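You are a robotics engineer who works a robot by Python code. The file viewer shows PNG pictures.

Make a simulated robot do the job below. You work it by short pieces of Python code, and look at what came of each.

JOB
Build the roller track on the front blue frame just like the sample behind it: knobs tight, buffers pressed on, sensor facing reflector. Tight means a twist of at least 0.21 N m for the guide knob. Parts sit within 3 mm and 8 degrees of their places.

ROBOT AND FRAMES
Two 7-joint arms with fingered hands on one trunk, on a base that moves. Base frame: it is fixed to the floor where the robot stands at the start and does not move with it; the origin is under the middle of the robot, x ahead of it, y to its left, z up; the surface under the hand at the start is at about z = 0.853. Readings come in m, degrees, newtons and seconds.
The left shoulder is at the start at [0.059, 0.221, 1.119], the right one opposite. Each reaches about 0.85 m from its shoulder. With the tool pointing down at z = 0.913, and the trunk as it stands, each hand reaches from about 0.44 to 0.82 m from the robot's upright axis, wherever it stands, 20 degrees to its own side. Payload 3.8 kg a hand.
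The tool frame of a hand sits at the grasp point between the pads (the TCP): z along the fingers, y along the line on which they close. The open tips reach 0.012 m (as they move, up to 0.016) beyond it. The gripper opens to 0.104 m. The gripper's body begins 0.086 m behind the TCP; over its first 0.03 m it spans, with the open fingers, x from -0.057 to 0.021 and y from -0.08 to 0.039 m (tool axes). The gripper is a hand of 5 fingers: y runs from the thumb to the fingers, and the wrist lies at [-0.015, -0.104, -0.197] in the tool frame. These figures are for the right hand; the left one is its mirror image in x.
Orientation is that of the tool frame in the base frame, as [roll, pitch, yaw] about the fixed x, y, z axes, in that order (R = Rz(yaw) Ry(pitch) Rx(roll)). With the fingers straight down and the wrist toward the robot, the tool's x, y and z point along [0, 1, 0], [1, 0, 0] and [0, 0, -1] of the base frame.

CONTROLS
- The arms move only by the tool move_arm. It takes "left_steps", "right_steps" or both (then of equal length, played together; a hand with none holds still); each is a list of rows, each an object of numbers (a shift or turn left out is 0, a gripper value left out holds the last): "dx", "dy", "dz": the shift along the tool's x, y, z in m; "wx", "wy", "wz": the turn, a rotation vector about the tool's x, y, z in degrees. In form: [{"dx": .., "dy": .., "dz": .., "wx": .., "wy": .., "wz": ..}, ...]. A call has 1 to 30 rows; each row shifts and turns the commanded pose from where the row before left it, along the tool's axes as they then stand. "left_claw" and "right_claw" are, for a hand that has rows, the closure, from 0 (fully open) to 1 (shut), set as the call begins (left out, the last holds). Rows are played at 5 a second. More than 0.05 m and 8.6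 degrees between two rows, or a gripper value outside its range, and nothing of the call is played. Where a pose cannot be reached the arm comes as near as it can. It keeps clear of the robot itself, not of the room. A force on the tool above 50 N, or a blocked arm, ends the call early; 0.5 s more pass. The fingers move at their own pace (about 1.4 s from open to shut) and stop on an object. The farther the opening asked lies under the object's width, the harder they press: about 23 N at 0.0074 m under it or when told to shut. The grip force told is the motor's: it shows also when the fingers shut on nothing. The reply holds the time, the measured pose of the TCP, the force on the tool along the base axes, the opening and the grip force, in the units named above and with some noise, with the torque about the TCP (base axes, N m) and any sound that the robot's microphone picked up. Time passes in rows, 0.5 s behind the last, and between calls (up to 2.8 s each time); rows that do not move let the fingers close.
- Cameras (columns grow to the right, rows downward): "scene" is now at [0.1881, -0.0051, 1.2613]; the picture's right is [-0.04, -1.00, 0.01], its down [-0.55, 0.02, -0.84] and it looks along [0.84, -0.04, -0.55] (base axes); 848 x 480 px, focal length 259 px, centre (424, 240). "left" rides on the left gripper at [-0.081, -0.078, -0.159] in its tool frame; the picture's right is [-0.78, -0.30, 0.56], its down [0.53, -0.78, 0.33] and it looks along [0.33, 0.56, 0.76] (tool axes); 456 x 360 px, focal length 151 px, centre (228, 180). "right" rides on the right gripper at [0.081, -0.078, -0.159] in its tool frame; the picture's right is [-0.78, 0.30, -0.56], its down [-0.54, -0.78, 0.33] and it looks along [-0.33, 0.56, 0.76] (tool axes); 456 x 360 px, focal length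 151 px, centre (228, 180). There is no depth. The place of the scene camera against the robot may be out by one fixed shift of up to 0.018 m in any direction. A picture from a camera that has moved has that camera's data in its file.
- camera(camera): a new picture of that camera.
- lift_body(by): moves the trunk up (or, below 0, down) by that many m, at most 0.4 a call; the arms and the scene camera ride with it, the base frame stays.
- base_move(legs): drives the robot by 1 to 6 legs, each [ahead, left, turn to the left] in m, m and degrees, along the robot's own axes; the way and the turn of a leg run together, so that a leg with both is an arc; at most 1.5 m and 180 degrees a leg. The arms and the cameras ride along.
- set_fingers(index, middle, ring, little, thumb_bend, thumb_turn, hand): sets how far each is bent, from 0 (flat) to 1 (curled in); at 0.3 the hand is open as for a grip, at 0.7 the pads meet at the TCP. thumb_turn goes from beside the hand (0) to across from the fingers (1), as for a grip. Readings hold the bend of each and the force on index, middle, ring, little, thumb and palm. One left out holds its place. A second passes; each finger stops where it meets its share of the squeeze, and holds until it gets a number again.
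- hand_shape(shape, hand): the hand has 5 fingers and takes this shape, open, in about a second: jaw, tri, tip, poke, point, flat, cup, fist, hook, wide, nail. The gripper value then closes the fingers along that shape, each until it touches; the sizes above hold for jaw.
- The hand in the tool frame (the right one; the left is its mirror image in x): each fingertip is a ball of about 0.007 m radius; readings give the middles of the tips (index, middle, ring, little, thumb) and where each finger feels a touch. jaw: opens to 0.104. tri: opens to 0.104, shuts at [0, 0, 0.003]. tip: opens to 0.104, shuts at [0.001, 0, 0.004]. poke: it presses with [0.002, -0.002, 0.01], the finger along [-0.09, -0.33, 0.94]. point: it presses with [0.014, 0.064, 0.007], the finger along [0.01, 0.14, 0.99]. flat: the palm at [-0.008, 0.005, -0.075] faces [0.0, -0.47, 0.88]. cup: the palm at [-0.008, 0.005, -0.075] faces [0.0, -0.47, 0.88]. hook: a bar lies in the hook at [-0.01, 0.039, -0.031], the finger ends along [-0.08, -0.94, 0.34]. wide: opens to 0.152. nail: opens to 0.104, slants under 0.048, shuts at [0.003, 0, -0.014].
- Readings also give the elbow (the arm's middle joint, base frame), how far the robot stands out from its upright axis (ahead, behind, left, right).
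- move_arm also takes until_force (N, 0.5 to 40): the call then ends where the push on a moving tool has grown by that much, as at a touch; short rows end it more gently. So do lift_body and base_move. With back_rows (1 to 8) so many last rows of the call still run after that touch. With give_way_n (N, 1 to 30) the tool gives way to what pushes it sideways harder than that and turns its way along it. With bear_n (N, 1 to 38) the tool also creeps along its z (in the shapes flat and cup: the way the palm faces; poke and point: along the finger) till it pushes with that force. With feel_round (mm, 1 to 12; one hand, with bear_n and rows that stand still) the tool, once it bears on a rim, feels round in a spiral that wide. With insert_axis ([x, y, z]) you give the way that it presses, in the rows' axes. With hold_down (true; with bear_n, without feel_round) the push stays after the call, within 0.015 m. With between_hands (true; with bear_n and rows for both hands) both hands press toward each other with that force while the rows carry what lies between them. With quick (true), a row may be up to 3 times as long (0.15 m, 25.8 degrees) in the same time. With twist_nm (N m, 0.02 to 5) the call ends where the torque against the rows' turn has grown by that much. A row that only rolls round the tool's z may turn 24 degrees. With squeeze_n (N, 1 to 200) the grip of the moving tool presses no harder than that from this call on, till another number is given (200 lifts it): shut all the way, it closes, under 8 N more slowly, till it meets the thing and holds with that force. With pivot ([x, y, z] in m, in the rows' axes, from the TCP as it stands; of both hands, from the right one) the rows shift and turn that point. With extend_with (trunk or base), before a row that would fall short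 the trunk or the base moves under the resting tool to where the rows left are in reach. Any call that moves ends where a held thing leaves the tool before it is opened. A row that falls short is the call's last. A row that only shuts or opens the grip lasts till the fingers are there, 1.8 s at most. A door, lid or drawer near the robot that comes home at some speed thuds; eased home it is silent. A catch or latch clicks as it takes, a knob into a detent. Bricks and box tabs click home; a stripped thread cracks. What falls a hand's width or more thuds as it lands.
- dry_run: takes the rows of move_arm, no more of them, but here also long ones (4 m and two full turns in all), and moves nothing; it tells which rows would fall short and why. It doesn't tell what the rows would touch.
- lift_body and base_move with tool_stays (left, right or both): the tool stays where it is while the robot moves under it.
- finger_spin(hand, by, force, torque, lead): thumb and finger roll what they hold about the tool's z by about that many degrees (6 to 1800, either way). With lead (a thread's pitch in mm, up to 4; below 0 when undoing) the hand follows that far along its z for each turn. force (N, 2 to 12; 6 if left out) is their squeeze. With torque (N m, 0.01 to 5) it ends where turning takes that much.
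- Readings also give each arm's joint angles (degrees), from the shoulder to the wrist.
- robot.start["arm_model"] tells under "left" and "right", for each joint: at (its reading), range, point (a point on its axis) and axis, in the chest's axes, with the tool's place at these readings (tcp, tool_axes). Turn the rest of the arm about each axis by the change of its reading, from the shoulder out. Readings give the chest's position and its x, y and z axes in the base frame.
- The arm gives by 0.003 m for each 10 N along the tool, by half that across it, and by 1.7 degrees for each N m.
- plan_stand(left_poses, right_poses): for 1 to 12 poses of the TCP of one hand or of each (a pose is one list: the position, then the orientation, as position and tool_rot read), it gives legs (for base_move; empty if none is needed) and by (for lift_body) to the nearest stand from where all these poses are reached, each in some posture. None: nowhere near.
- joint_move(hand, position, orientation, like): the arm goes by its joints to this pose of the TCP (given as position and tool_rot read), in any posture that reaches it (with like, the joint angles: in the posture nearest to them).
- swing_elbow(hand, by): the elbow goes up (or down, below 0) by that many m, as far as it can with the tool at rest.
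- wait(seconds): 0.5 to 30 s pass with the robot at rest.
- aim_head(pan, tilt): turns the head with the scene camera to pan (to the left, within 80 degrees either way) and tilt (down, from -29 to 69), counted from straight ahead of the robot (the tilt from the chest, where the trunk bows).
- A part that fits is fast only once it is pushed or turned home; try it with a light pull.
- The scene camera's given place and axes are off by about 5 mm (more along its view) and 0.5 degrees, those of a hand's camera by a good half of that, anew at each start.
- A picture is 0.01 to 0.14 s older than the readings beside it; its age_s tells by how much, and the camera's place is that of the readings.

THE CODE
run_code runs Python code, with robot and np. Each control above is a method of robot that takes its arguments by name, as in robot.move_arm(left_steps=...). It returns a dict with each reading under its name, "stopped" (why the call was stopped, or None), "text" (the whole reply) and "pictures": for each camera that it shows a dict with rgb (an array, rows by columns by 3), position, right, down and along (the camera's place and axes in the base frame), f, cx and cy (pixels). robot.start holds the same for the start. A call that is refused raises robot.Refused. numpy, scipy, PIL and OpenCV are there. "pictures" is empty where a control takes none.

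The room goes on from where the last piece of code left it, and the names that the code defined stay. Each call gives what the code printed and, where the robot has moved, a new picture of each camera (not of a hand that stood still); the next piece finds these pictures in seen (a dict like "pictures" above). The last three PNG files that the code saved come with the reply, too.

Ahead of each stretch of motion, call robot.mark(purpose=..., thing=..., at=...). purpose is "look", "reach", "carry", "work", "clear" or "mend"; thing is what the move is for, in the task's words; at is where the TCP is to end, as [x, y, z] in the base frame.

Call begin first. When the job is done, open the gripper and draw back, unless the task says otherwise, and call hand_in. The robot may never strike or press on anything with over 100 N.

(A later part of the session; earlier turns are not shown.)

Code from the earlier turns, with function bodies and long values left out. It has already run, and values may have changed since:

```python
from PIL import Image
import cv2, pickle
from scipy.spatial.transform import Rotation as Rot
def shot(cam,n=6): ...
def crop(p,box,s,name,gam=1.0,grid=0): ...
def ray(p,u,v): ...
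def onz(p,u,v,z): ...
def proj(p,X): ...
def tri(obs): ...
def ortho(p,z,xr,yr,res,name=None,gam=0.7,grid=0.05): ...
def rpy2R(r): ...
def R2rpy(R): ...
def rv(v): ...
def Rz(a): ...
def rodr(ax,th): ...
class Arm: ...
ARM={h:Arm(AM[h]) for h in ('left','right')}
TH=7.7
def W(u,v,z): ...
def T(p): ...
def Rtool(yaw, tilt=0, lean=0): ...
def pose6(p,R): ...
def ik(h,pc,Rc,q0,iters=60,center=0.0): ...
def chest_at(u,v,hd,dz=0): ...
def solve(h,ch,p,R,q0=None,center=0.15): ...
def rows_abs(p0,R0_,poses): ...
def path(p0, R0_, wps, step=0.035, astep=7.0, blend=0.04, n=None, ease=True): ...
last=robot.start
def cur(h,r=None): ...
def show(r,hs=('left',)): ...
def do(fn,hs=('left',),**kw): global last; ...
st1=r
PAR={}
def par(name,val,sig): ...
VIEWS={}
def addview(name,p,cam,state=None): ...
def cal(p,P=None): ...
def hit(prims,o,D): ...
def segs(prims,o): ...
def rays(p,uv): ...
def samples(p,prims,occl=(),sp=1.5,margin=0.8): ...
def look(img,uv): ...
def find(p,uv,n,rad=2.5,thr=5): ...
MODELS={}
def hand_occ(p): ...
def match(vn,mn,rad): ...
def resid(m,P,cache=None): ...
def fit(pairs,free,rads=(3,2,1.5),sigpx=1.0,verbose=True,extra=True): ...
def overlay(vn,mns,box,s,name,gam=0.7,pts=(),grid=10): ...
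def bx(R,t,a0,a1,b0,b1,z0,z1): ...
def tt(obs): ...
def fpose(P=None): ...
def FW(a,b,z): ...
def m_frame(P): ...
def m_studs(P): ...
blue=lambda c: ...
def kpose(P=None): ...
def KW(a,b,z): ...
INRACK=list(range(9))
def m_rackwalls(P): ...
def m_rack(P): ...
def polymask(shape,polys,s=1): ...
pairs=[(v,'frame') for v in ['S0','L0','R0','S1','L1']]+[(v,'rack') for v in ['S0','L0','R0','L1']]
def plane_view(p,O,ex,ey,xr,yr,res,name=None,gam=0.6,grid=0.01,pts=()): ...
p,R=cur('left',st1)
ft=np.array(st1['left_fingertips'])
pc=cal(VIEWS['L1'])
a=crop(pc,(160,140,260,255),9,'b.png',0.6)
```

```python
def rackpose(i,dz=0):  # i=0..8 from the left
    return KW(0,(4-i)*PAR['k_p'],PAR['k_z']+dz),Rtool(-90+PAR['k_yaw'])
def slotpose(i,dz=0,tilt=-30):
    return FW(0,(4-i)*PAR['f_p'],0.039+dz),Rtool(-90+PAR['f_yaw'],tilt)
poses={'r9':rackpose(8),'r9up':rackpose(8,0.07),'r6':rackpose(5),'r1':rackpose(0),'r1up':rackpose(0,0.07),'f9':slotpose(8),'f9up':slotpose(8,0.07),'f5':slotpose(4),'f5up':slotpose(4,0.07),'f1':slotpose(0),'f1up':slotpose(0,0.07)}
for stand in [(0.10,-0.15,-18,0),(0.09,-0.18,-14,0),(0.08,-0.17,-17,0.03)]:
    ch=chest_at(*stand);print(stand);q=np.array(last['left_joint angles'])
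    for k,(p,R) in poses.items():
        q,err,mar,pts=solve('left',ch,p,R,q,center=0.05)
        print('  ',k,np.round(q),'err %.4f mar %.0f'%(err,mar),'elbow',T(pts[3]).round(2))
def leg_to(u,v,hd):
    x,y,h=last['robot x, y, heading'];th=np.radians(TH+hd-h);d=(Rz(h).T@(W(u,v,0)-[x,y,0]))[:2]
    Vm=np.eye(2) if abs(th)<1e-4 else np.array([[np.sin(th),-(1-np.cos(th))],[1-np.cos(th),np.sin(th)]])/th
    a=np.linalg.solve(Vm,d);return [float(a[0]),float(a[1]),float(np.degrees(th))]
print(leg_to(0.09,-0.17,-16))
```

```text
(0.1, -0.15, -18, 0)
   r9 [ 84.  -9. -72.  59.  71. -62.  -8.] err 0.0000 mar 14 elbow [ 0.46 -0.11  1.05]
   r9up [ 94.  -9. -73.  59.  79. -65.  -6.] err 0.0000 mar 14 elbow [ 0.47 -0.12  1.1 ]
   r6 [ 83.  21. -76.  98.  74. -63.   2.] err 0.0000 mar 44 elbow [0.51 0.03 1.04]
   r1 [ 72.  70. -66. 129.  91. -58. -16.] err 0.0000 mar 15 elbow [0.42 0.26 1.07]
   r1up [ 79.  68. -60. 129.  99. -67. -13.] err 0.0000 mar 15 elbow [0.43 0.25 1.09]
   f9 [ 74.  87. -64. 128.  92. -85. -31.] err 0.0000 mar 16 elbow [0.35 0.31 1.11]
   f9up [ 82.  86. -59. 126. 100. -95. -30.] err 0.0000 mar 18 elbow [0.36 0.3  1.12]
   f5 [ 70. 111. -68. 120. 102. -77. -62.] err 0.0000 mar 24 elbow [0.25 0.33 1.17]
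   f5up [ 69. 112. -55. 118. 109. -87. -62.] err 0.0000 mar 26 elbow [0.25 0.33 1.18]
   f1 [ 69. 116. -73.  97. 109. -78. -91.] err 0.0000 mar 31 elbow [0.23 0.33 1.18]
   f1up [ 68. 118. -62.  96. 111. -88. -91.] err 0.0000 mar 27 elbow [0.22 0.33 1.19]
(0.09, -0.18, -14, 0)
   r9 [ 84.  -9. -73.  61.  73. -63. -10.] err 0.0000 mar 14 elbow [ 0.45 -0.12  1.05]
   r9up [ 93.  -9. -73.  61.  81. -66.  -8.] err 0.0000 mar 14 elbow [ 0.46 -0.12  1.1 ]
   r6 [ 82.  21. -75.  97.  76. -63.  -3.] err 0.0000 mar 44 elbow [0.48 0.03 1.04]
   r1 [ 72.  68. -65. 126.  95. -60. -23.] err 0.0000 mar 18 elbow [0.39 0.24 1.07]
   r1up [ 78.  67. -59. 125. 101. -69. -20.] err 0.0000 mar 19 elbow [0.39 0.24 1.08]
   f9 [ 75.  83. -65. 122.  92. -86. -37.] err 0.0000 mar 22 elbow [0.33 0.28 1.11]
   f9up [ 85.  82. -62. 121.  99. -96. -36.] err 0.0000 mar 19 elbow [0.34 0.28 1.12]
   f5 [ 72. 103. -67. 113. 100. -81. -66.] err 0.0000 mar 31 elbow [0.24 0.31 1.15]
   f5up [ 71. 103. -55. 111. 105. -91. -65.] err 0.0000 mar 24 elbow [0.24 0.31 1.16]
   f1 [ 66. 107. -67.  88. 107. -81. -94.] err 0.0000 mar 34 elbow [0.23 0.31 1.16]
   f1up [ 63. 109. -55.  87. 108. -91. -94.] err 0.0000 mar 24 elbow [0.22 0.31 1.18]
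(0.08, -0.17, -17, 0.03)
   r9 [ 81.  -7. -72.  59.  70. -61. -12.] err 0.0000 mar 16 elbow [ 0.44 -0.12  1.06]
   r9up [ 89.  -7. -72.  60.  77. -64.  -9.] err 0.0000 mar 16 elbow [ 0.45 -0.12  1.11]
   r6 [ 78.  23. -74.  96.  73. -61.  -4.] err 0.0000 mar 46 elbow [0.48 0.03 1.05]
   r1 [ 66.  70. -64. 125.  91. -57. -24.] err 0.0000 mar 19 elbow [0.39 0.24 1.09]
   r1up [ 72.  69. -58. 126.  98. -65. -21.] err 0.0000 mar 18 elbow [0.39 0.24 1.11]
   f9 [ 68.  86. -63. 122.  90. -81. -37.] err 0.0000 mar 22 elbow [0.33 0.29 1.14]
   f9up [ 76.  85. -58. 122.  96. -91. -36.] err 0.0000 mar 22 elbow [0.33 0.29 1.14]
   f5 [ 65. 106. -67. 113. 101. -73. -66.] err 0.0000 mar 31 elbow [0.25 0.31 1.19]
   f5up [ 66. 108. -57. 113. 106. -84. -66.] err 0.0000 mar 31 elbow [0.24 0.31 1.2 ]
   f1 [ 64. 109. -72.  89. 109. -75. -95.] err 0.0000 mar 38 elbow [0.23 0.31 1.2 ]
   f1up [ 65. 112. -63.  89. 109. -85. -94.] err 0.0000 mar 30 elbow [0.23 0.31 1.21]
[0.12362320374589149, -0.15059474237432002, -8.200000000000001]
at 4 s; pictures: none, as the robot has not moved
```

```python
tg=rackpose(0,0.1)[0]
robot.mark(purpose='reach',thing='black roller',at=[float(x) for x in tg])
r=do('base_move',legs=[leg_to(0.09,-0.17,-16)])
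print(r['robot x, y, heading'],T(np.r_[r['robot x, y, heading'][:2],0]),r['stands out'])
r=do('aim_head',pan=24,tilt=42)
addview('S2',shot('scene'),'scene');addview('L2',shot('left'),'left');
```

```text
t 6.2 stopped: None
left uvz [ 0.5173 -0.1663  0.999 ] rpy [-179.9, 0.1, 9.9] F [-0.6, 0.2, 0.8] Tq [0.01, 0.02, 0.01] w 0.0397 g 0.0 ff [0.0, 0.0, 0.0, 0.0, 0.0, 0.0]
   q [67.8, 59.3, -39.7, 124.7, 97.1, -80.7, -12.6] elbow [0.417 0.215 1.048]
[0.1077, -0.1621, -8.2] [ 0.085  -0.1751  0.    ] [0.478, 0.386, 0.539, 0.352]
t 7.5 stopped: None
left uvz [ 0.5165 -0.1638  0.999 ] rpy [180.0, 0.0, 9.9] F [0.6, -0.5, 0.3] Tq [0.03, -0.02, 0.02] w 0.0397 g 0.0 ff [0.0, 0.0, 0.1, 0.0, 0.0, 0.0]
   q [67.8, 59.3, -39.7, 124.7, 97.1, -80.7, -12.6] elbow [0.417 0.215 1.048]
at 8 s; pictures: scene, right, left
```

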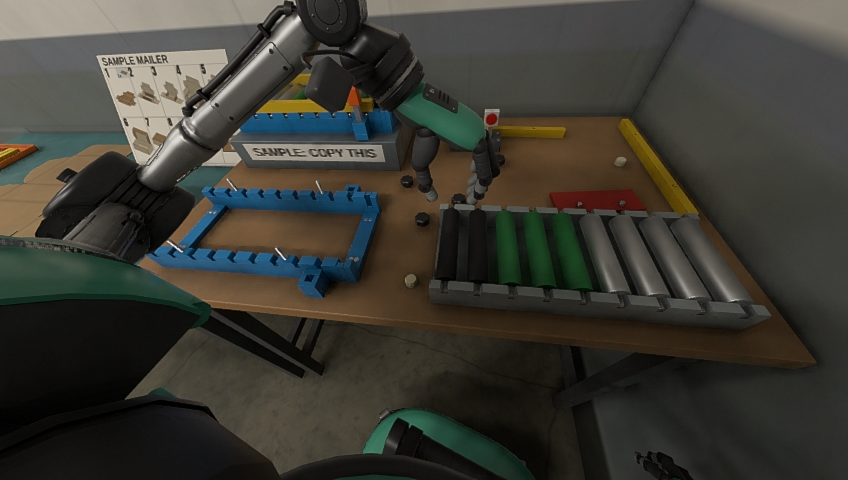

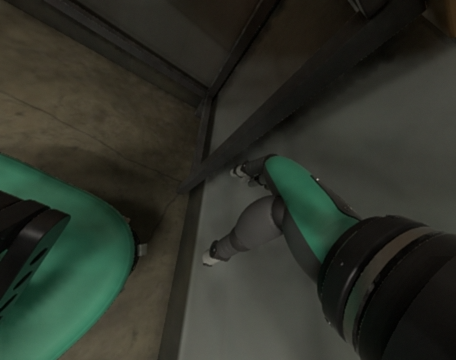

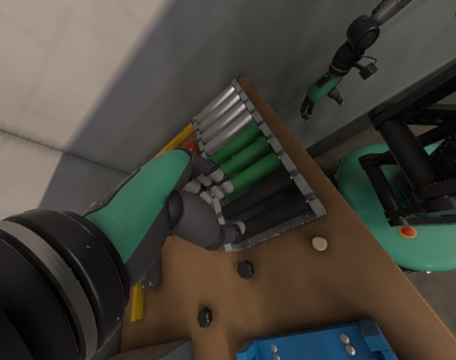

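```python
def capsules(s,h):
    p,R=cur(h,s);m=1 if h=='right' else -1
    Tl=lambda x,y,z:p+R@np.array([m*x,y,z])
    c=np.array(s['chest position']);Rc=np.array(s['chest axes']).T
    _,_,pts,_=ARM[h].fk(s[h+'_joint angles']);pts=c+pts@Rc.T
    ft=[p+R@np.array(f) for f in s[h+'_fingertips']]
    caps=[(pts[1],pts[3],0.085),(pts[3],pts[4],0.075),(pts[4],pts[5],0.055),(pts[5],Tl(-0.015,-0.06,-0.14),0.052),(Tl(-0.015,-0.06,-0.14),Tl(-0.015,0.005,-0.095),0.042),
      (Tl(0.075,-0.085,-0.17),Tl(0.085,-0.085,-0.17),0.04),(Tl(0,-0.028,-0.09),Tl(0,0,0)+R@np.array([0,s[h+'_fingertips'][4][1]*0.6-0.022,-0.055]),0.018),(Tl(0,0,0)+R@np.array([0,s[h+'_fingertips'][4][1]*0.6-0.022,-0.05]),ft[4],0.013)]
    for i in range(4):
        f=np.array(s[h+'_fingertips'][i]);k=p+R@np.array([f[0],0.028,-0.085]);j=p+R@np.array([f[0],f[1]*0.5+0.028,f[2]-0.04])
        caps+=[(k,j,0.012),(j,ft[i],0.011)]
    return caps
def automask(q,s,extra=()):
    p=cal(q);H,Wd=q['rgb'].shape[:2];yy,xx=np.mgrid[0:H:2,0:Wd:2];D=rays(p,np.stack([xx.ravel()+1.,yy.ravel()+1.],1));m=np.zeros(len(D),bool)
    caps=list(extra)
    for h in ('left','right'):
        c=capsules(s,h)
        if q['cam']==h: c=c[3:5]+c[6:]
        caps+=c
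    for a,b,r in caps:
        for t in np.linspace(0,1,max(2,int(np.linalg.norm(b-a)/r*2)+1)):
            X=a+(b-a)*t-p['position'];al=D@X
            if X@X>r*r: m|=(al>0)&((X@X-al*al)<r*r)
    q['mask']=cv2.resize(m.reshape(yy.shape).astype(np.uint8),(Wd,H),interpolation=cv2.INTER_NEAREST)
    return q['mask']
for v,s in [('S2',last),('L2',last),('S1',st1),('L0',robot.start)]: automask(VIEWS[v],s)
Image.fromarray((VIEWS['S2']['rgb']*0.9+VIEWS['S2']['mask'][...,None]*np.array([25,0,0])*2).clip(0,255).astype(np.uint8)).save('a.png')
new=[('S2','frame'),('S2','rack'),('L2','frame'),('L2','rack')]
for v,mn in new:
    m=match(v,mn,3);print(v,mn,len(m['idx']),np.median(np.abs(resid(m,PAR))))
pairs+=new+[('S1','rack')]
fit(pairs,['f_*','k_*','scene*','left*','right*','zt'],rads=(2.5,2,1.5))
overlay('L2',['rack','frame'],(170,60,400,360),4,'b.png')
overlay('S2',['rack','frame'],(130,170,790,340),2,'c.png');
```

```text
S2 frame 948 0.5789882909594684
S2 rack 2390 1.0814641768584266
L2 frame 213 0.524015767360423
L2 rack 1099 0.2739325385687033
S0/frame n1603 0.17; L0/frame n649 0.23; R0/frame n472 0.21; S1/frame n1308 0.18; L1/frame n842 0.19; S0/rack n1634 0.19; L0/rack n877 0.27; R0/rack n1168 0.22; L1/rack n673 0.24; S2/frame n957 0.21; S2/rack n2356 0.21; L2/frame n211 0.24; L2/rack n1038 0.20; S1/rack n1625 0.19;
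scene_tx 0.0008(0.0021), scene_rx 0.3386(0.0370), scene_ty 0.0016(0.0026), scene_ry -0.1896(0.0353), scene_tz -0.0052(0.0017), scene_rz -0.0485(0.0271), left_tx 0.0002(0.0007), left_rx -0.0920(0.0339), left_ty 0.0035(0.0005), left_ry -0.0026(0.0371), left_tz 0.0037(0.0009), left_rz 0.0596(0.0404), right_tx -0.0011(0.0010), right_rx 0.0559(0.1042), right_ty -0.0016(0.0009), right_ry -0.1342(0.0951), right_tz -0.0044(0.0010), right_rz -0.1118(0.0600), scene_sx -0.0068(0.0003), scene_sy -0.0012(0.0021), scene_sz 0.0065(0.0032), zt 0.8536(0.0012), f_u 0.5363(0.0002), f_v 0.2095(0.0002), f_yaw 0.5555(0.0407), f_p 0.0398(0.0000), f_sw 0.0106(0.0001), f_hb 0.0355(0.0002), f_ht 0.0489(0.0001), f_ai 0.0746(0.0001), f_ao 0.0907(0.0001), f_bl 0.1801(0.0004), f_br -0.2124(0.0002), f_g -0.1976(0.0003), f_gw 0.0108(0.0004), f_ga 0.0828(0.0004), f_gz 0.0246(0.0008), f_sb -0.1494(0.0002), f_sa 0.1098(0.0002), f_so 0.0149(0.0001), f_sh 0.0063(0.0002), f_sz 0.0387(0.0003), f_cz 0.0104(0.0002), f_cl 0.1500(0.0003), f_cr -0.1820(0.0002), f_st 0.1000(0.0020), f_sta 0.0825(0.0020), f_stz 0.0770(0.0040), k_u 0.5167(0.0003), k_v -0.3489(0.0003), k_yaw 0.5707(0.0407), k_p 0.0478(0.0001), k_sw 0.0116(0.0002), k_hb 0.0361(0.0003), k_ht 0.0487(0.0002), k_ai 0.0753(0.0001), k_ao 0.0898(0.0001), k_bl 0.2140(0.0003), k_r 0.0159(0.0000), k_l 0.0738(0.0001), k_z 0.0390(0.0002), k_ar 0.0030(0.0010), k_al 0.0870(0.0030)
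at 8 s; pictures: a.png, b.png, c.png
```

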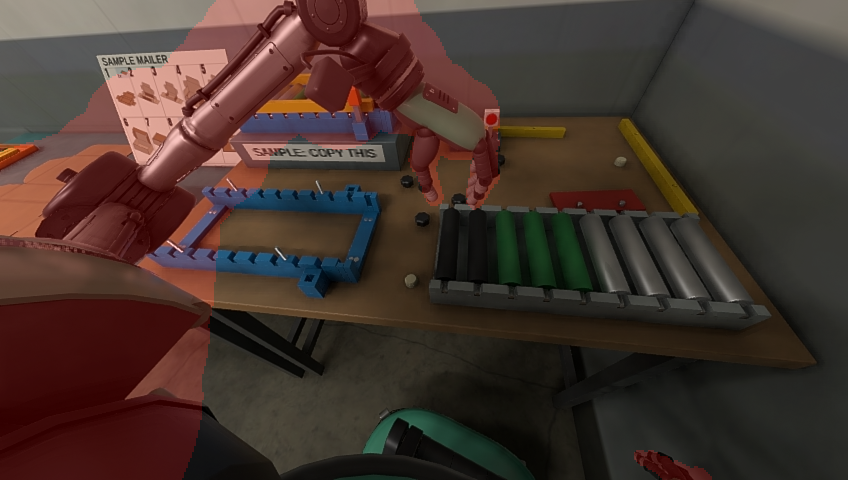

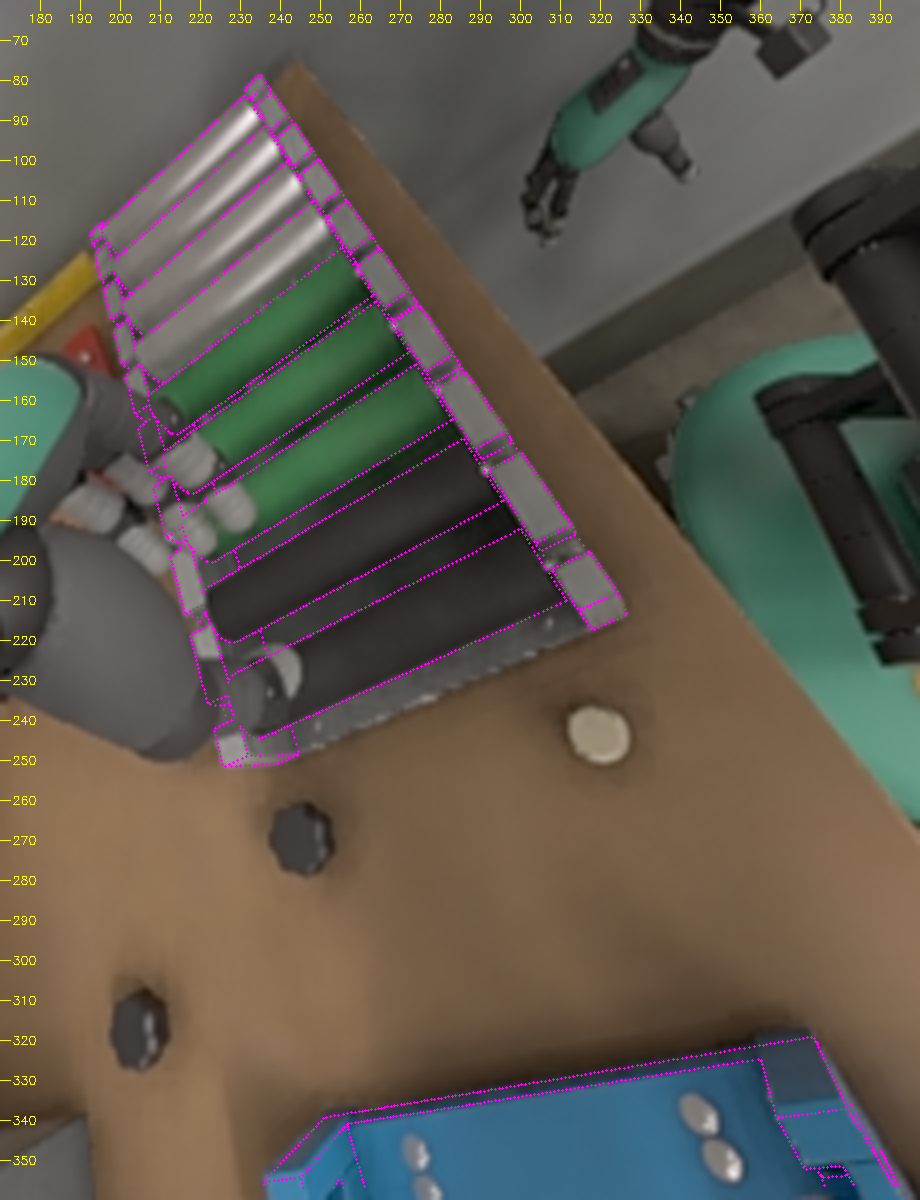

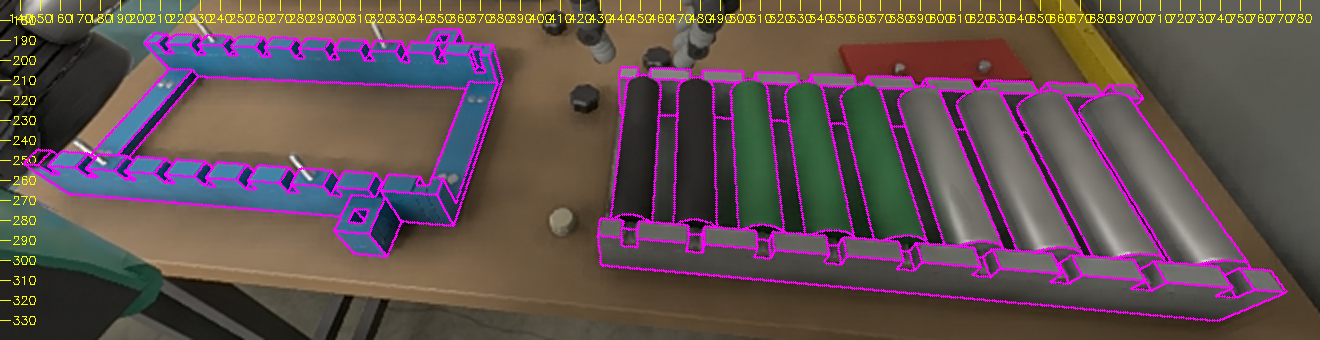

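```python
MOUNT={'left':np.array([[-0.7759,-0.2966,0.5568],[0.5354,-0.7765,0.3323],[0.3337,0.556,0.7612]]).T}
MOUNT['right']=np.array([[-0.7759,0.2966,-0.5568],[-0.5354,-0.7765,0.3323],[-0.3337,0.556,0.7612]]).T
OFFS=[np.array([0.081,-0.078,-0.159])]*2
def tool_from_cam(h,pc):
    M=np.array([pc['right'],pc['down'],pc['along']]).T@MOUNT[h].T;u_,s_,vt=np.linalg.svd(M);R=u_@vt
    off=np.mean(OFFS,0)*([1,1,1] if h=='right' else [-1,1,1])
    return np.array(pc['position'])-R@off,R
def exact(h,learn=False):
    pc=robot.camera(camera=h)['pictures'][h];p,R=tool_from_cam(h,pc)
    if learn: OFFS.append((R.T@(pc['position']-np.array(last[h+'_position'])))*([1,1,1] if h=='right' else [-1,1,1]))
    return p,R
for h in ('left','right'):
    p,R=exact(h,True);print(p,last[h+'_position'],R2rpy(R),last[h+'_tool_rot'])
def go(h,wps,claw=None,step=0.035,astep=7.0,blend=0.04,n=None,tail=0,ease=True,start=None,dry=False,**kw):
    p,R=start or exact(h,learn=True)
    ps=path(p,R,wps,step=step,astep=astep,blend=blend,n=n,ease=ease)
    rows=rows_abs(p,R,ps)+[dict(dx=0.0)]*tail
    if dry:
        t=robot.dry_run(**{h+'_steps':rows[:30]})['text'];print(len(rows),t);return t
    k=dict(kw)
    if claw is not None: k[h+'_claw']=float(claw)
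    while rows:
        r=do('move_arm',hs=(h,),**{h+'_steps':rows[:30]},**k);rows=rows[30:]
        if r['stopped']: break
    return r
def cl(w): return 1-w/0.104
def mark(pu,th,p): robot.mark(purpose=pu,thing=th,at=[float(x) for x in p])
GZ=0.0055
pg,Rg=rackpose(0,GZ)
mark('reach','black roller',pg)
go('left',[(pg+[0,0,0.05],Rg),(pg+[0,0,0.02],Rg)],claw=cl(0.034),step=0.025)
p,R=exact('left');print('err',T(p-pg),np.degrees(Rot.from_matrix(R@Rg.T).as_rotvec()),last['left_fingertips'])
addview('L3',shot('left'),'left');automask(VIEWS['L3'],last)
addview('S3',shot('scene'),'scene');automask(VIEWS['S3'],last)
overlay('L3',['rack'],(150,100,380,300),5,'a.png');overlay('S3',['rack'],(400,180,540,310),7,'b.png');
```

```text
[ 0.5341 -0.0927  1.0003] [0.5338, -0.0931, 0.999] [179.9472  -0.0524  10.1393] [180.0, 0.0, 9.9]
[ 0.2936 -0.4775  0.6009] [0.2924, -0.4774, 0.6006] [179.945   -0.0457  82.0422] [-179.9, 0.0, 82.0]
t 9.7 stopped: None
left uvz [ 0.5163 -0.1593  0.9169] rpy [-179.9, 0.1, 8.2] F [0.8, 0.2, 0.4] Tq [0.03, 0.0, 0.03] w 0.034 g 0.1 ff [0.0, 0.0, 0.1, 0.1, 0.1, 0.0]
   q [56.1, 63.1, -42.8, 126.4, 91.3, -71.1, -20.2] elbow [0.391 0.233 1.03 ]
   extra {"left joints allow a turn about the tool's z of": [170.0, -160.0]}
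err [-0.0005 -0.0012  0.0193] [ 0.061   0.0371 -0.017 ] [[-0.006, 0.023, 0.0034], [0.0116, 0.0241, 0.0037], [0.027, 0.0251, 0.0004], [0.0415, 0.0258, -0.012], [-0.0001, -0.0247, 0.0029]]
at 10 s; pictures: scene, left, a.png, b.png
```

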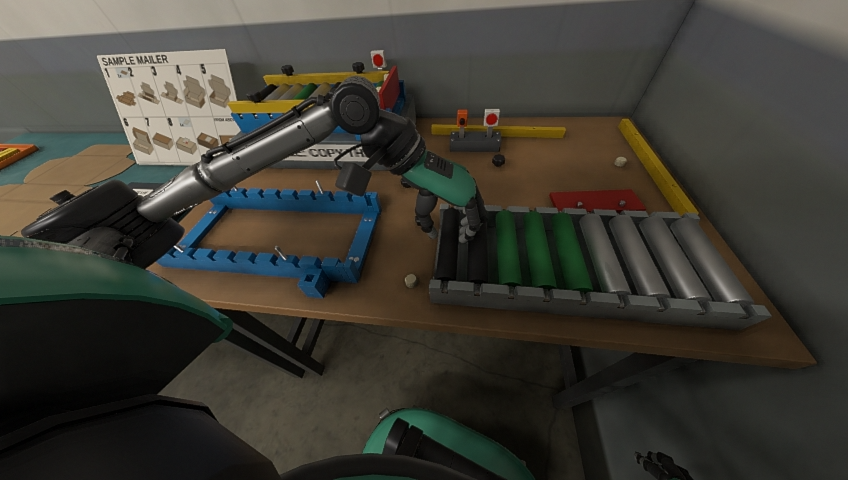

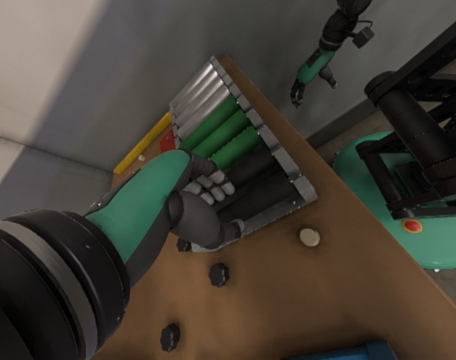

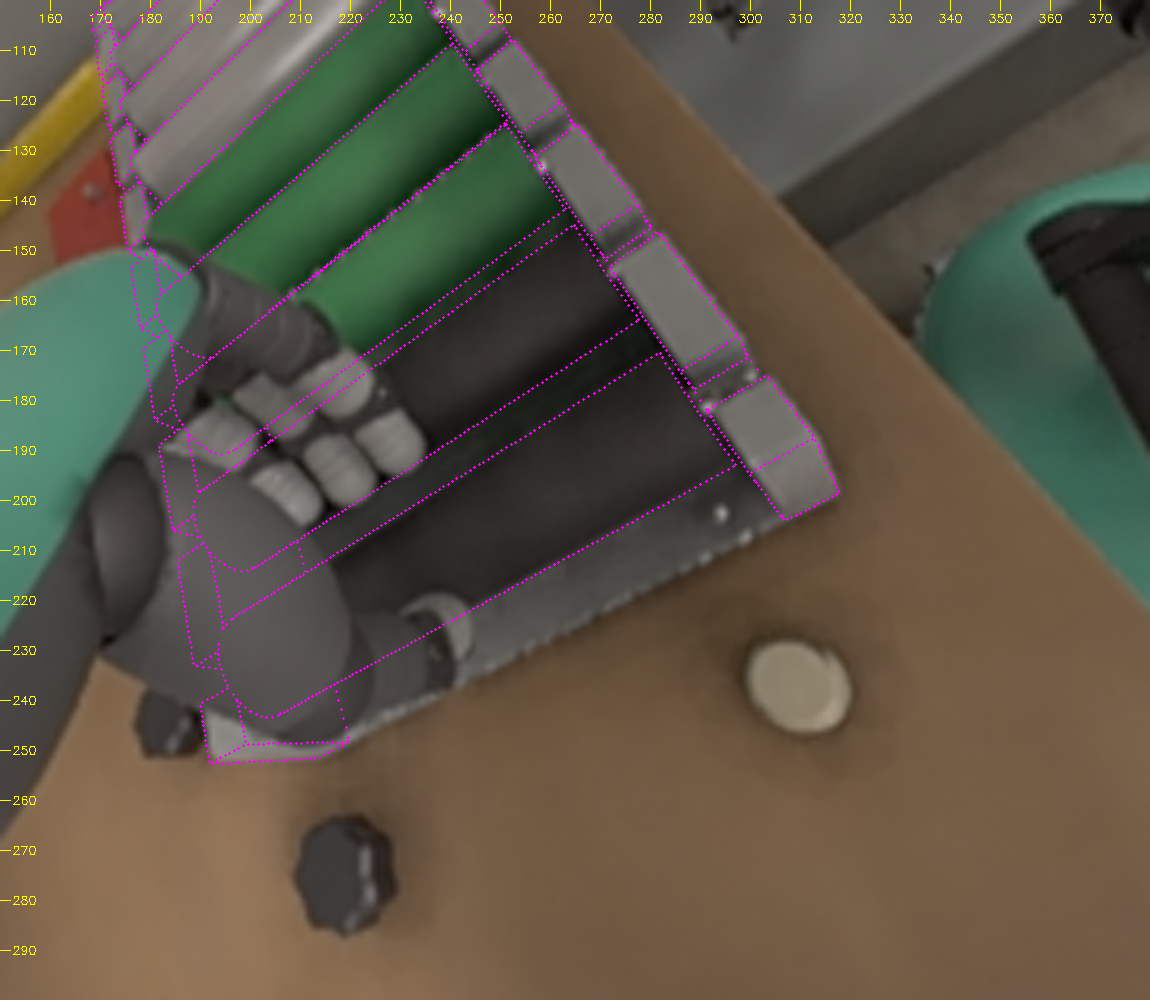

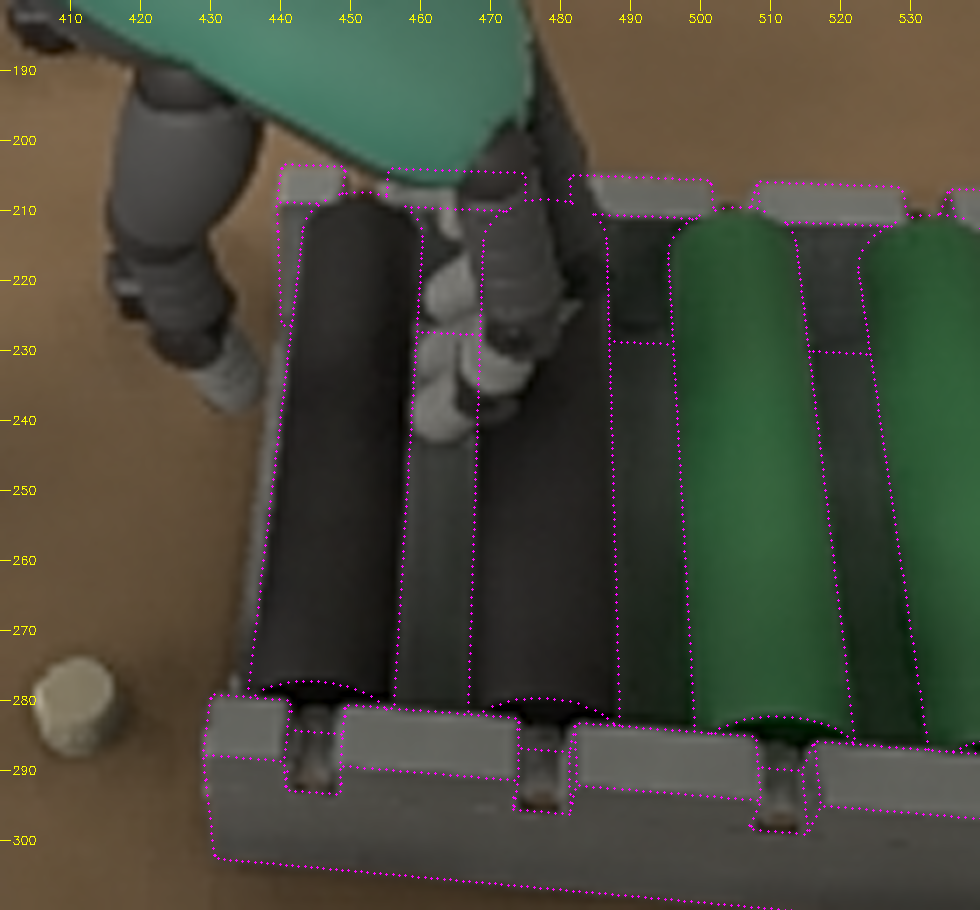

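```python
def err(h,pg,Rg):
    p,R=exact(h);print('   err uvz mm',(T(p-pg)*1000).round(1),'rot',T(np.degrees(Rot.from_matrix(R@Rg.T).as_rotvec())).round(2));return p,R
go('left',[(pg,Rg)],step=0.005,ease=False,until_force=8)
err('left',pg,Rg)
r=do('move_arm',left_steps=[dict(dx=0.0)],left_claw=1.0)
p,R=err('left',pg,Rg);print(last['left_fingertips'],last['left_bend'])
```

```text
t 11.0 stopped: None
left uvz [ 0.5171 -0.1575  0.9003] rpy [179.7, -0.2, 8.3] F [0.0, 2.4, 6.2] Tq [-0.22, -0.1, 0.04] w 0.0339 g 0.1 ff [0.0, 8.3, 0.0, 0.1, 0.0, 0.0]
   q [53.6, 64.2, -43.3, 126.6, 90.1, -68.5, -21.7] elbow [0.387 0.237 1.027]
   extra {'left_touch': [None, [0.0108, 0.0409, -0.0006], None, None, None], "left joints allow a turn about the tool's z of": [170.0, -160.0]}
   err uvz mm [2.5 2.8 2.4] rot [-0.24 -0.21  0.14]
t 12.3 stopped: None
left uvz [ 0.5168 -0.1578  0.9003] rpy [179.8, -0.1, 8.1] F [-0.7, 0.4, 5.8] Tq [-0.07, 0.01, -0.14] w 0.0241 g 22.8 ff [9.1, 7.5, 3.2, 0.1, 18.9, 0.1]
   q [53.7, 64.0, -43.3, 126.5, 90.1, -68.8, -21.9] elbow [0.389 0.235 1.028]
   extra {'left_mean force': [-0.13, 1.39, 5.66], 'left_touch': [[-0.0057, 0.0158, 0.0056], [0.0112, 0.0156, 0.0052], [0.0265, 0.0146, 0.0027], None, [-0.0004, -0.0135, 0.004]], 'right_mean force': [-0.05, -0.11, -0.17], "left joints allow a turn about the tool's z of": [170.0, -160.0]}
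   err uvz mm [ 0.7 -0.1  2.7] rot [-0.22 -0.25 -0.2 ]
[[-0.0063, 0.0204, 0.0038], [0.0107, 0.0198, 0.0031], [0.0259, 0.0191, 0.0002], [0.0419, 0.0188, -0.0123], [-0.0004, -0.017, 0.002]] [0.6, 0.6, 0.61, 0.63, 0.62, 1.0]
at 12 s; pictures: scene, left
```

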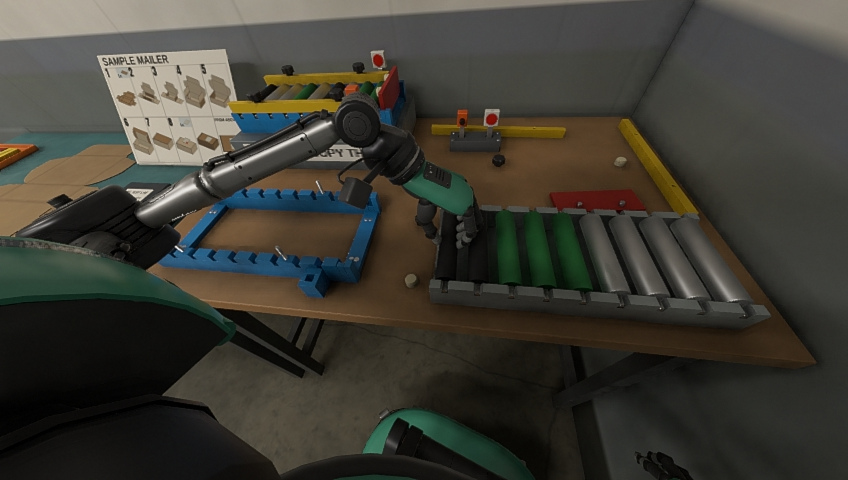

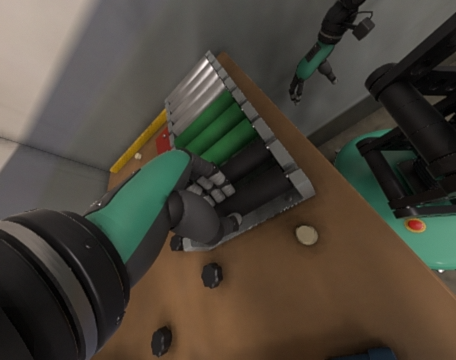

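```python
addview('L4',shot('left'),'left');automask(VIEWS['L4'],last)
addview('S4',shot('scene'),'scene');automask(VIEWS['S4'],last)
def tips_on(a,vn,box,s,h='left',state=None,pose=None):
    st_=state or last;pc=cal(VIEWS[vn]);p,R=pose or exact(h)
    for f in st_[h+'_fingertips']:
        X=p+R@np.array(f);x,y=(proj(pc,X)[0]-box[:2])*s;cv2.circle(a,(int(x),int(y)),int(s*0.007*pc['f']/((X-pc['position'])@pc['along'])),(0,255,0),1)
    return a
b=(170,150,320,260);a=overlay('L4',['rack'],b,8,'a.png',gam=0.5);Image.fromarray(tips_on(a,'L4',b,8)).save('a.png')
b=(405,190,505,300);a=overlay('S4',['rack'],b,9,'b.png',gam=0.5);Image.fromarray(tips_on(a,'S4',b,9)).save('b.png')
p,R=exact('left');print(R.T@(rackpose(0)[0]-p),R.T@(rackpose(1)[0]-p))
```

```text
[-0.0007 -0.0002  0.0082] [-0.0005  0.0476  0.0083]
at 12 s; pictures: a.png, b.png
```

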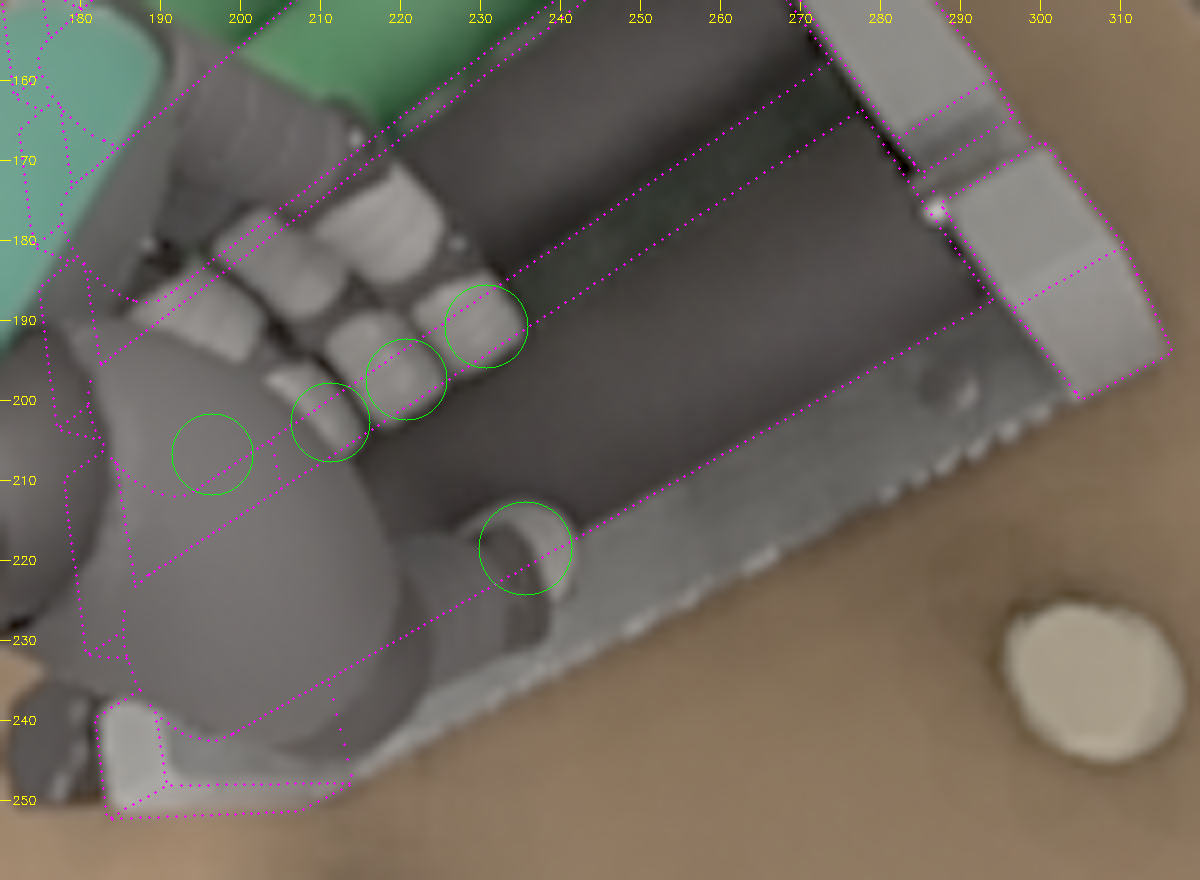

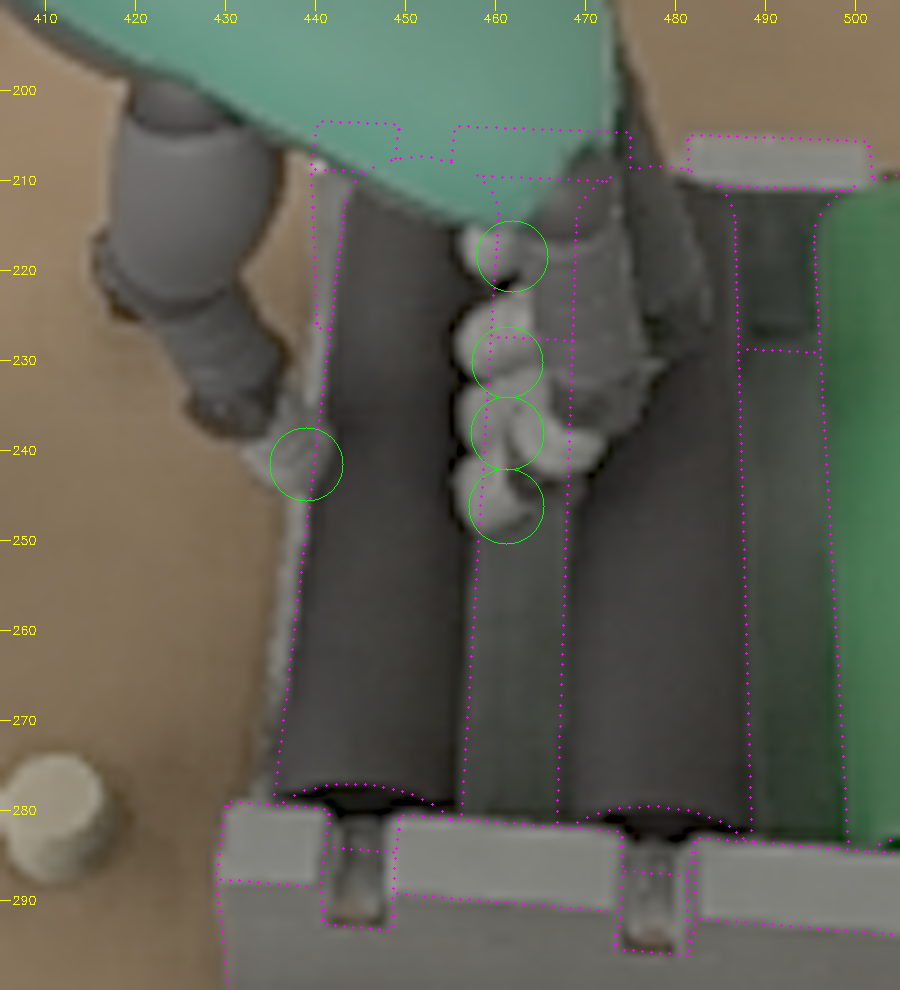

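```python
p,R=exact('left');pgrip=(p,R)
mark('carry','black roller',p+[0,0,0.04])
go('left',[(p+[0,0,0.04],Rg)],step=0.01)
print(last['left_fingertips'])
addview('L5',shot('left'),'left');automask(VIEWS['L5'],last)
addview('S5',shot('scene'),'scene');automask(VIEWS['S5'],last)
INRACK.remove(0)
p,R=exact('left')
c=p+R@np.array([-0.0007,0,0.0082]);cy=[('cyl',c-R[:,0]*0.074,c+R[:,0]*0.074,0.016)]
b=(170,140,330,260);a=overlay('L5',[cy],b,8,'a.png',gam=0.5);Image.fromarray(tips_on(a,'L5',b,8)).save('a.png')
b=(405,170,505,300);a=overlay('S5',[cy],b,8,'b.png',gam=0.5);Image.fromarray(tips_on(a,'S5',b,8)).save('b.png')
```

```text
t 14.1 stopped: None
left uvz [ 0.5166 -0.1574  0.9376] rpy [-179.9, 0.0, 8.3] F [0.0, 1.2, -2.9] Tq [-0.02, 0.01, 0.01] w 0.0212 g 22.8 ff [10.3, 6.4, 1.4, 0.0, 17.7, 0.0]
   q [58.2, 62.8, -41.0, 126.4, 93.5, -73.8, -19.1] elbow [0.396 0.229 1.036]
   extra {'left_touch': [[-0.0066, 0.0159, 0.0047], [0.0107, 0.0163, 0.0064], [0.0275, 0.0126, 0.0028], None, [-0.0012, -0.0125, 0.0048]], "left joints allow a turn about the tool's z of": [170.0, -190.0]}
[[-0.0063, 0.0204, 0.0038], [0.0119, 0.0202, 0.0037], [0.0268, 0.017, -0.0006], [0.0421, 0.0163, -0.0128], [-0.0014, -0.0158, 0.003]]
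at 14 s; pictures: scene, left, a.png, b.png
```

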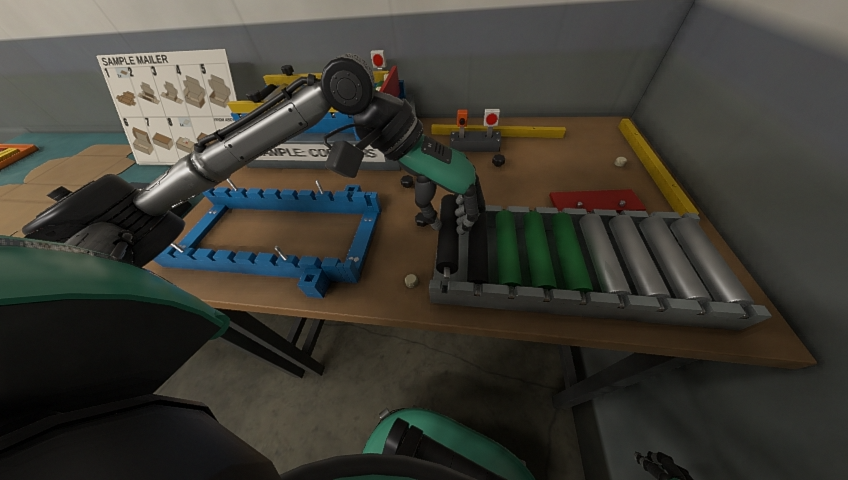

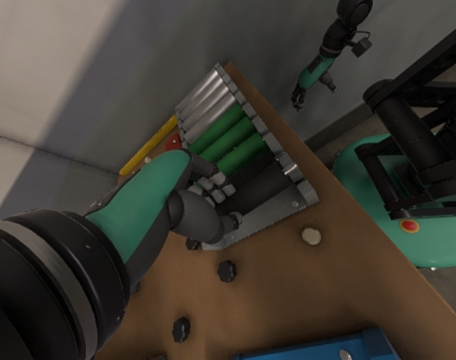

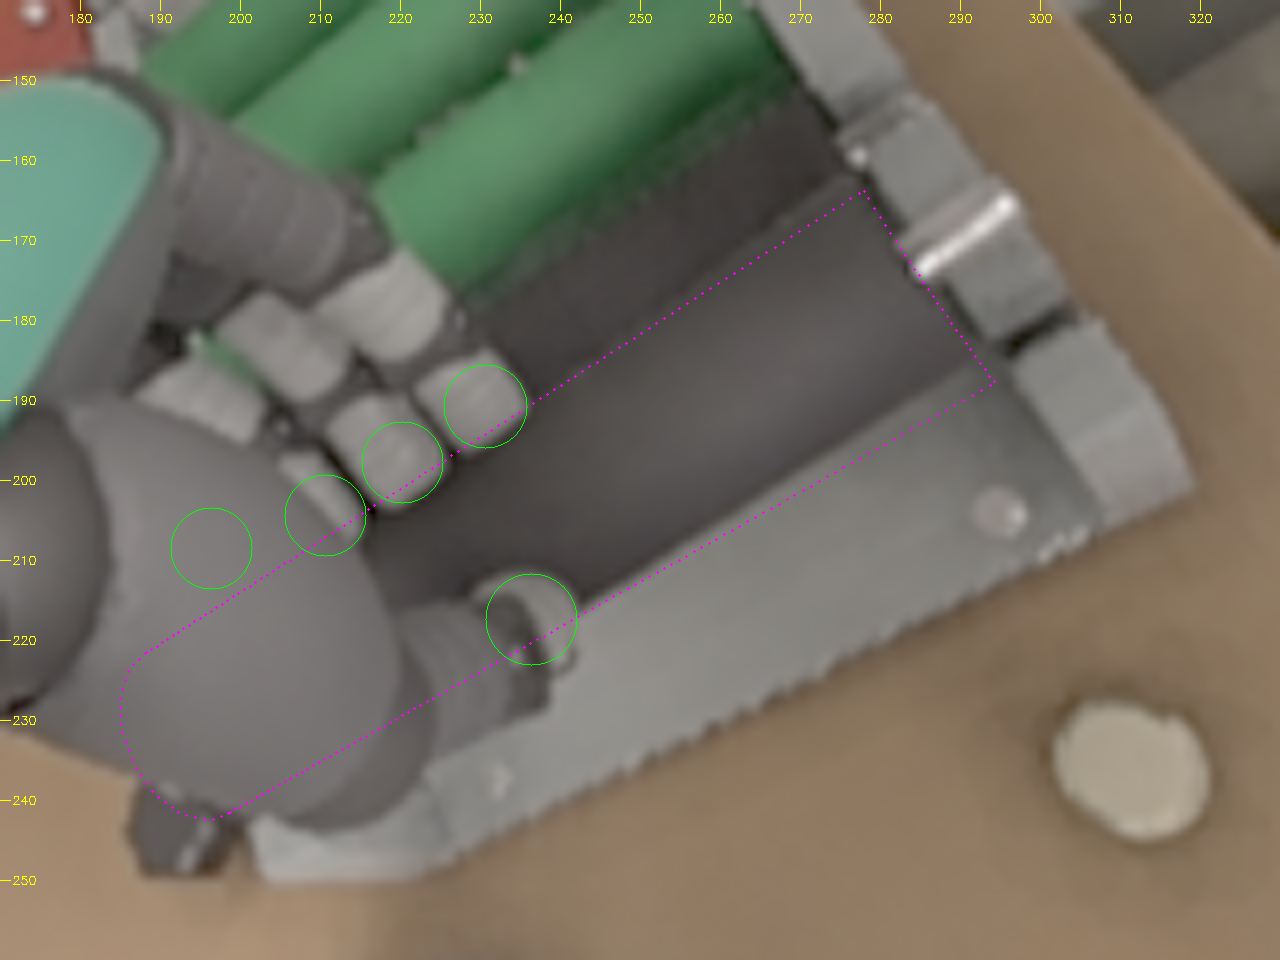

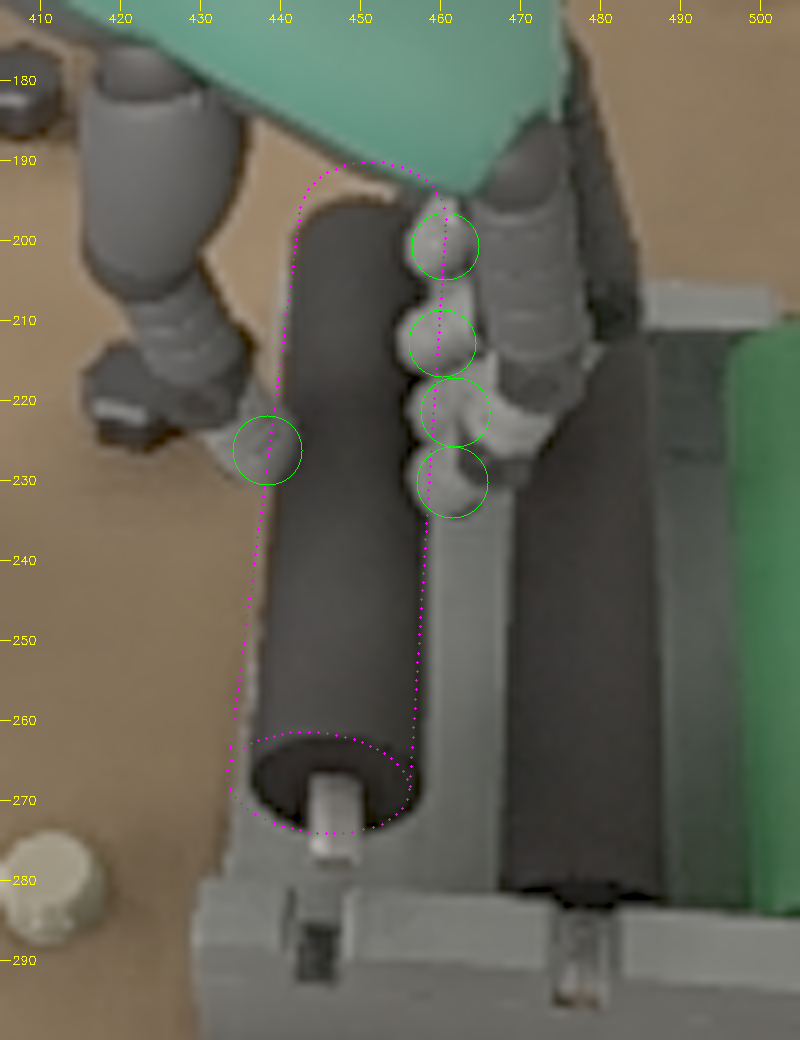

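```python
HELD={'pose':exact('left')}
for k,v,s in [('h_x',0,0.003),('h_y',0.001,0.004),('h_z',0.012,0.006),('h_yaw',0,4),('h_pit',-3,4)]: par(k,v,s)
def held_axis(P,pose=None):
    p,R=pose or HELD['pose'];c=p+R@np.array([P['h_x'],P['h_y'],P['h_z']]);e=R@rv([0,P['h_pit'],P['h_yaw']])@np.array([1.,0,0]);return c,e
def m_held(P):
    c,e=held_axis(P)
    return [('cyl',c-e*P['h_l'],c+e*P['h_l'],P['h_r']),('cyl',c-e*P['h_al'],c-e*P['h_l'],P['h_ar']),('cyl',c+e*P['h_l'],c+e*P['h_al'],P['h_ar'])]
par('h_l',0.073,0.002);par('h_r',0.016,0.0003);par('h_al',0.089,0.003);par('h_ar',0.004,0.001)
MODELS['held']=(m_held,None)
fit([('L5','held'),('S5','held')],['h_*'],rads=(4,3,2,1.5,1.5))
b=(170,140,330,260);a=overlay('L5',['held'],b,8,'a.png',gam=0.5)
b=(405,170,505,300);a=overlay('S5',['held'],b,8,'b.png',gam=0.5)
r=do('wait',seconds=0.5)
```

```text
L5/held n119 0.17; S5/held n109 0.24;
h_x -0.0021(0.0014), h_y 0.0006(0.0003), h_z 0.0104(0.0009), h_yaw -2.0765(0.2401), h_pit -3.4845(0.7054), h_l 0.0743(0.0014), h_r 0.0157(0.0001), h_al 0.0880(0.0015), h_ar 0.0037(0.0003)
t 14.6 stopped: None
left uvz [ 0.5166 -0.1575  0.9375] rpy [-179.9, 0.1, 8.3] F [0.6, -0.4, -2.2] Tq [0.01, 0.0, 0.0] w 0.0211 g 23.2 ff [10.3, 6.4, 1.3, 0.0, 17.7, 0.1]
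   q [58.2, 62.8, -41.0, 126.4, 93.5, -73.8, -19.1] elbow [0.396 0.229 1.036]
   extra {'left_mean force': [0.11, 0.05, -1.94], 'left_touch': [[-0.006, 0.0159, 0.0051], [0.0119, 0.0149, 0.0058], [0.0262, 0.0137, 0.0029], None, [-0.0017, -0.0119, 0.0052]], 'right_mean force': [0.08, -0.16, 0.23]}
at 15 s; pictures: scene, a.png, b.png
```

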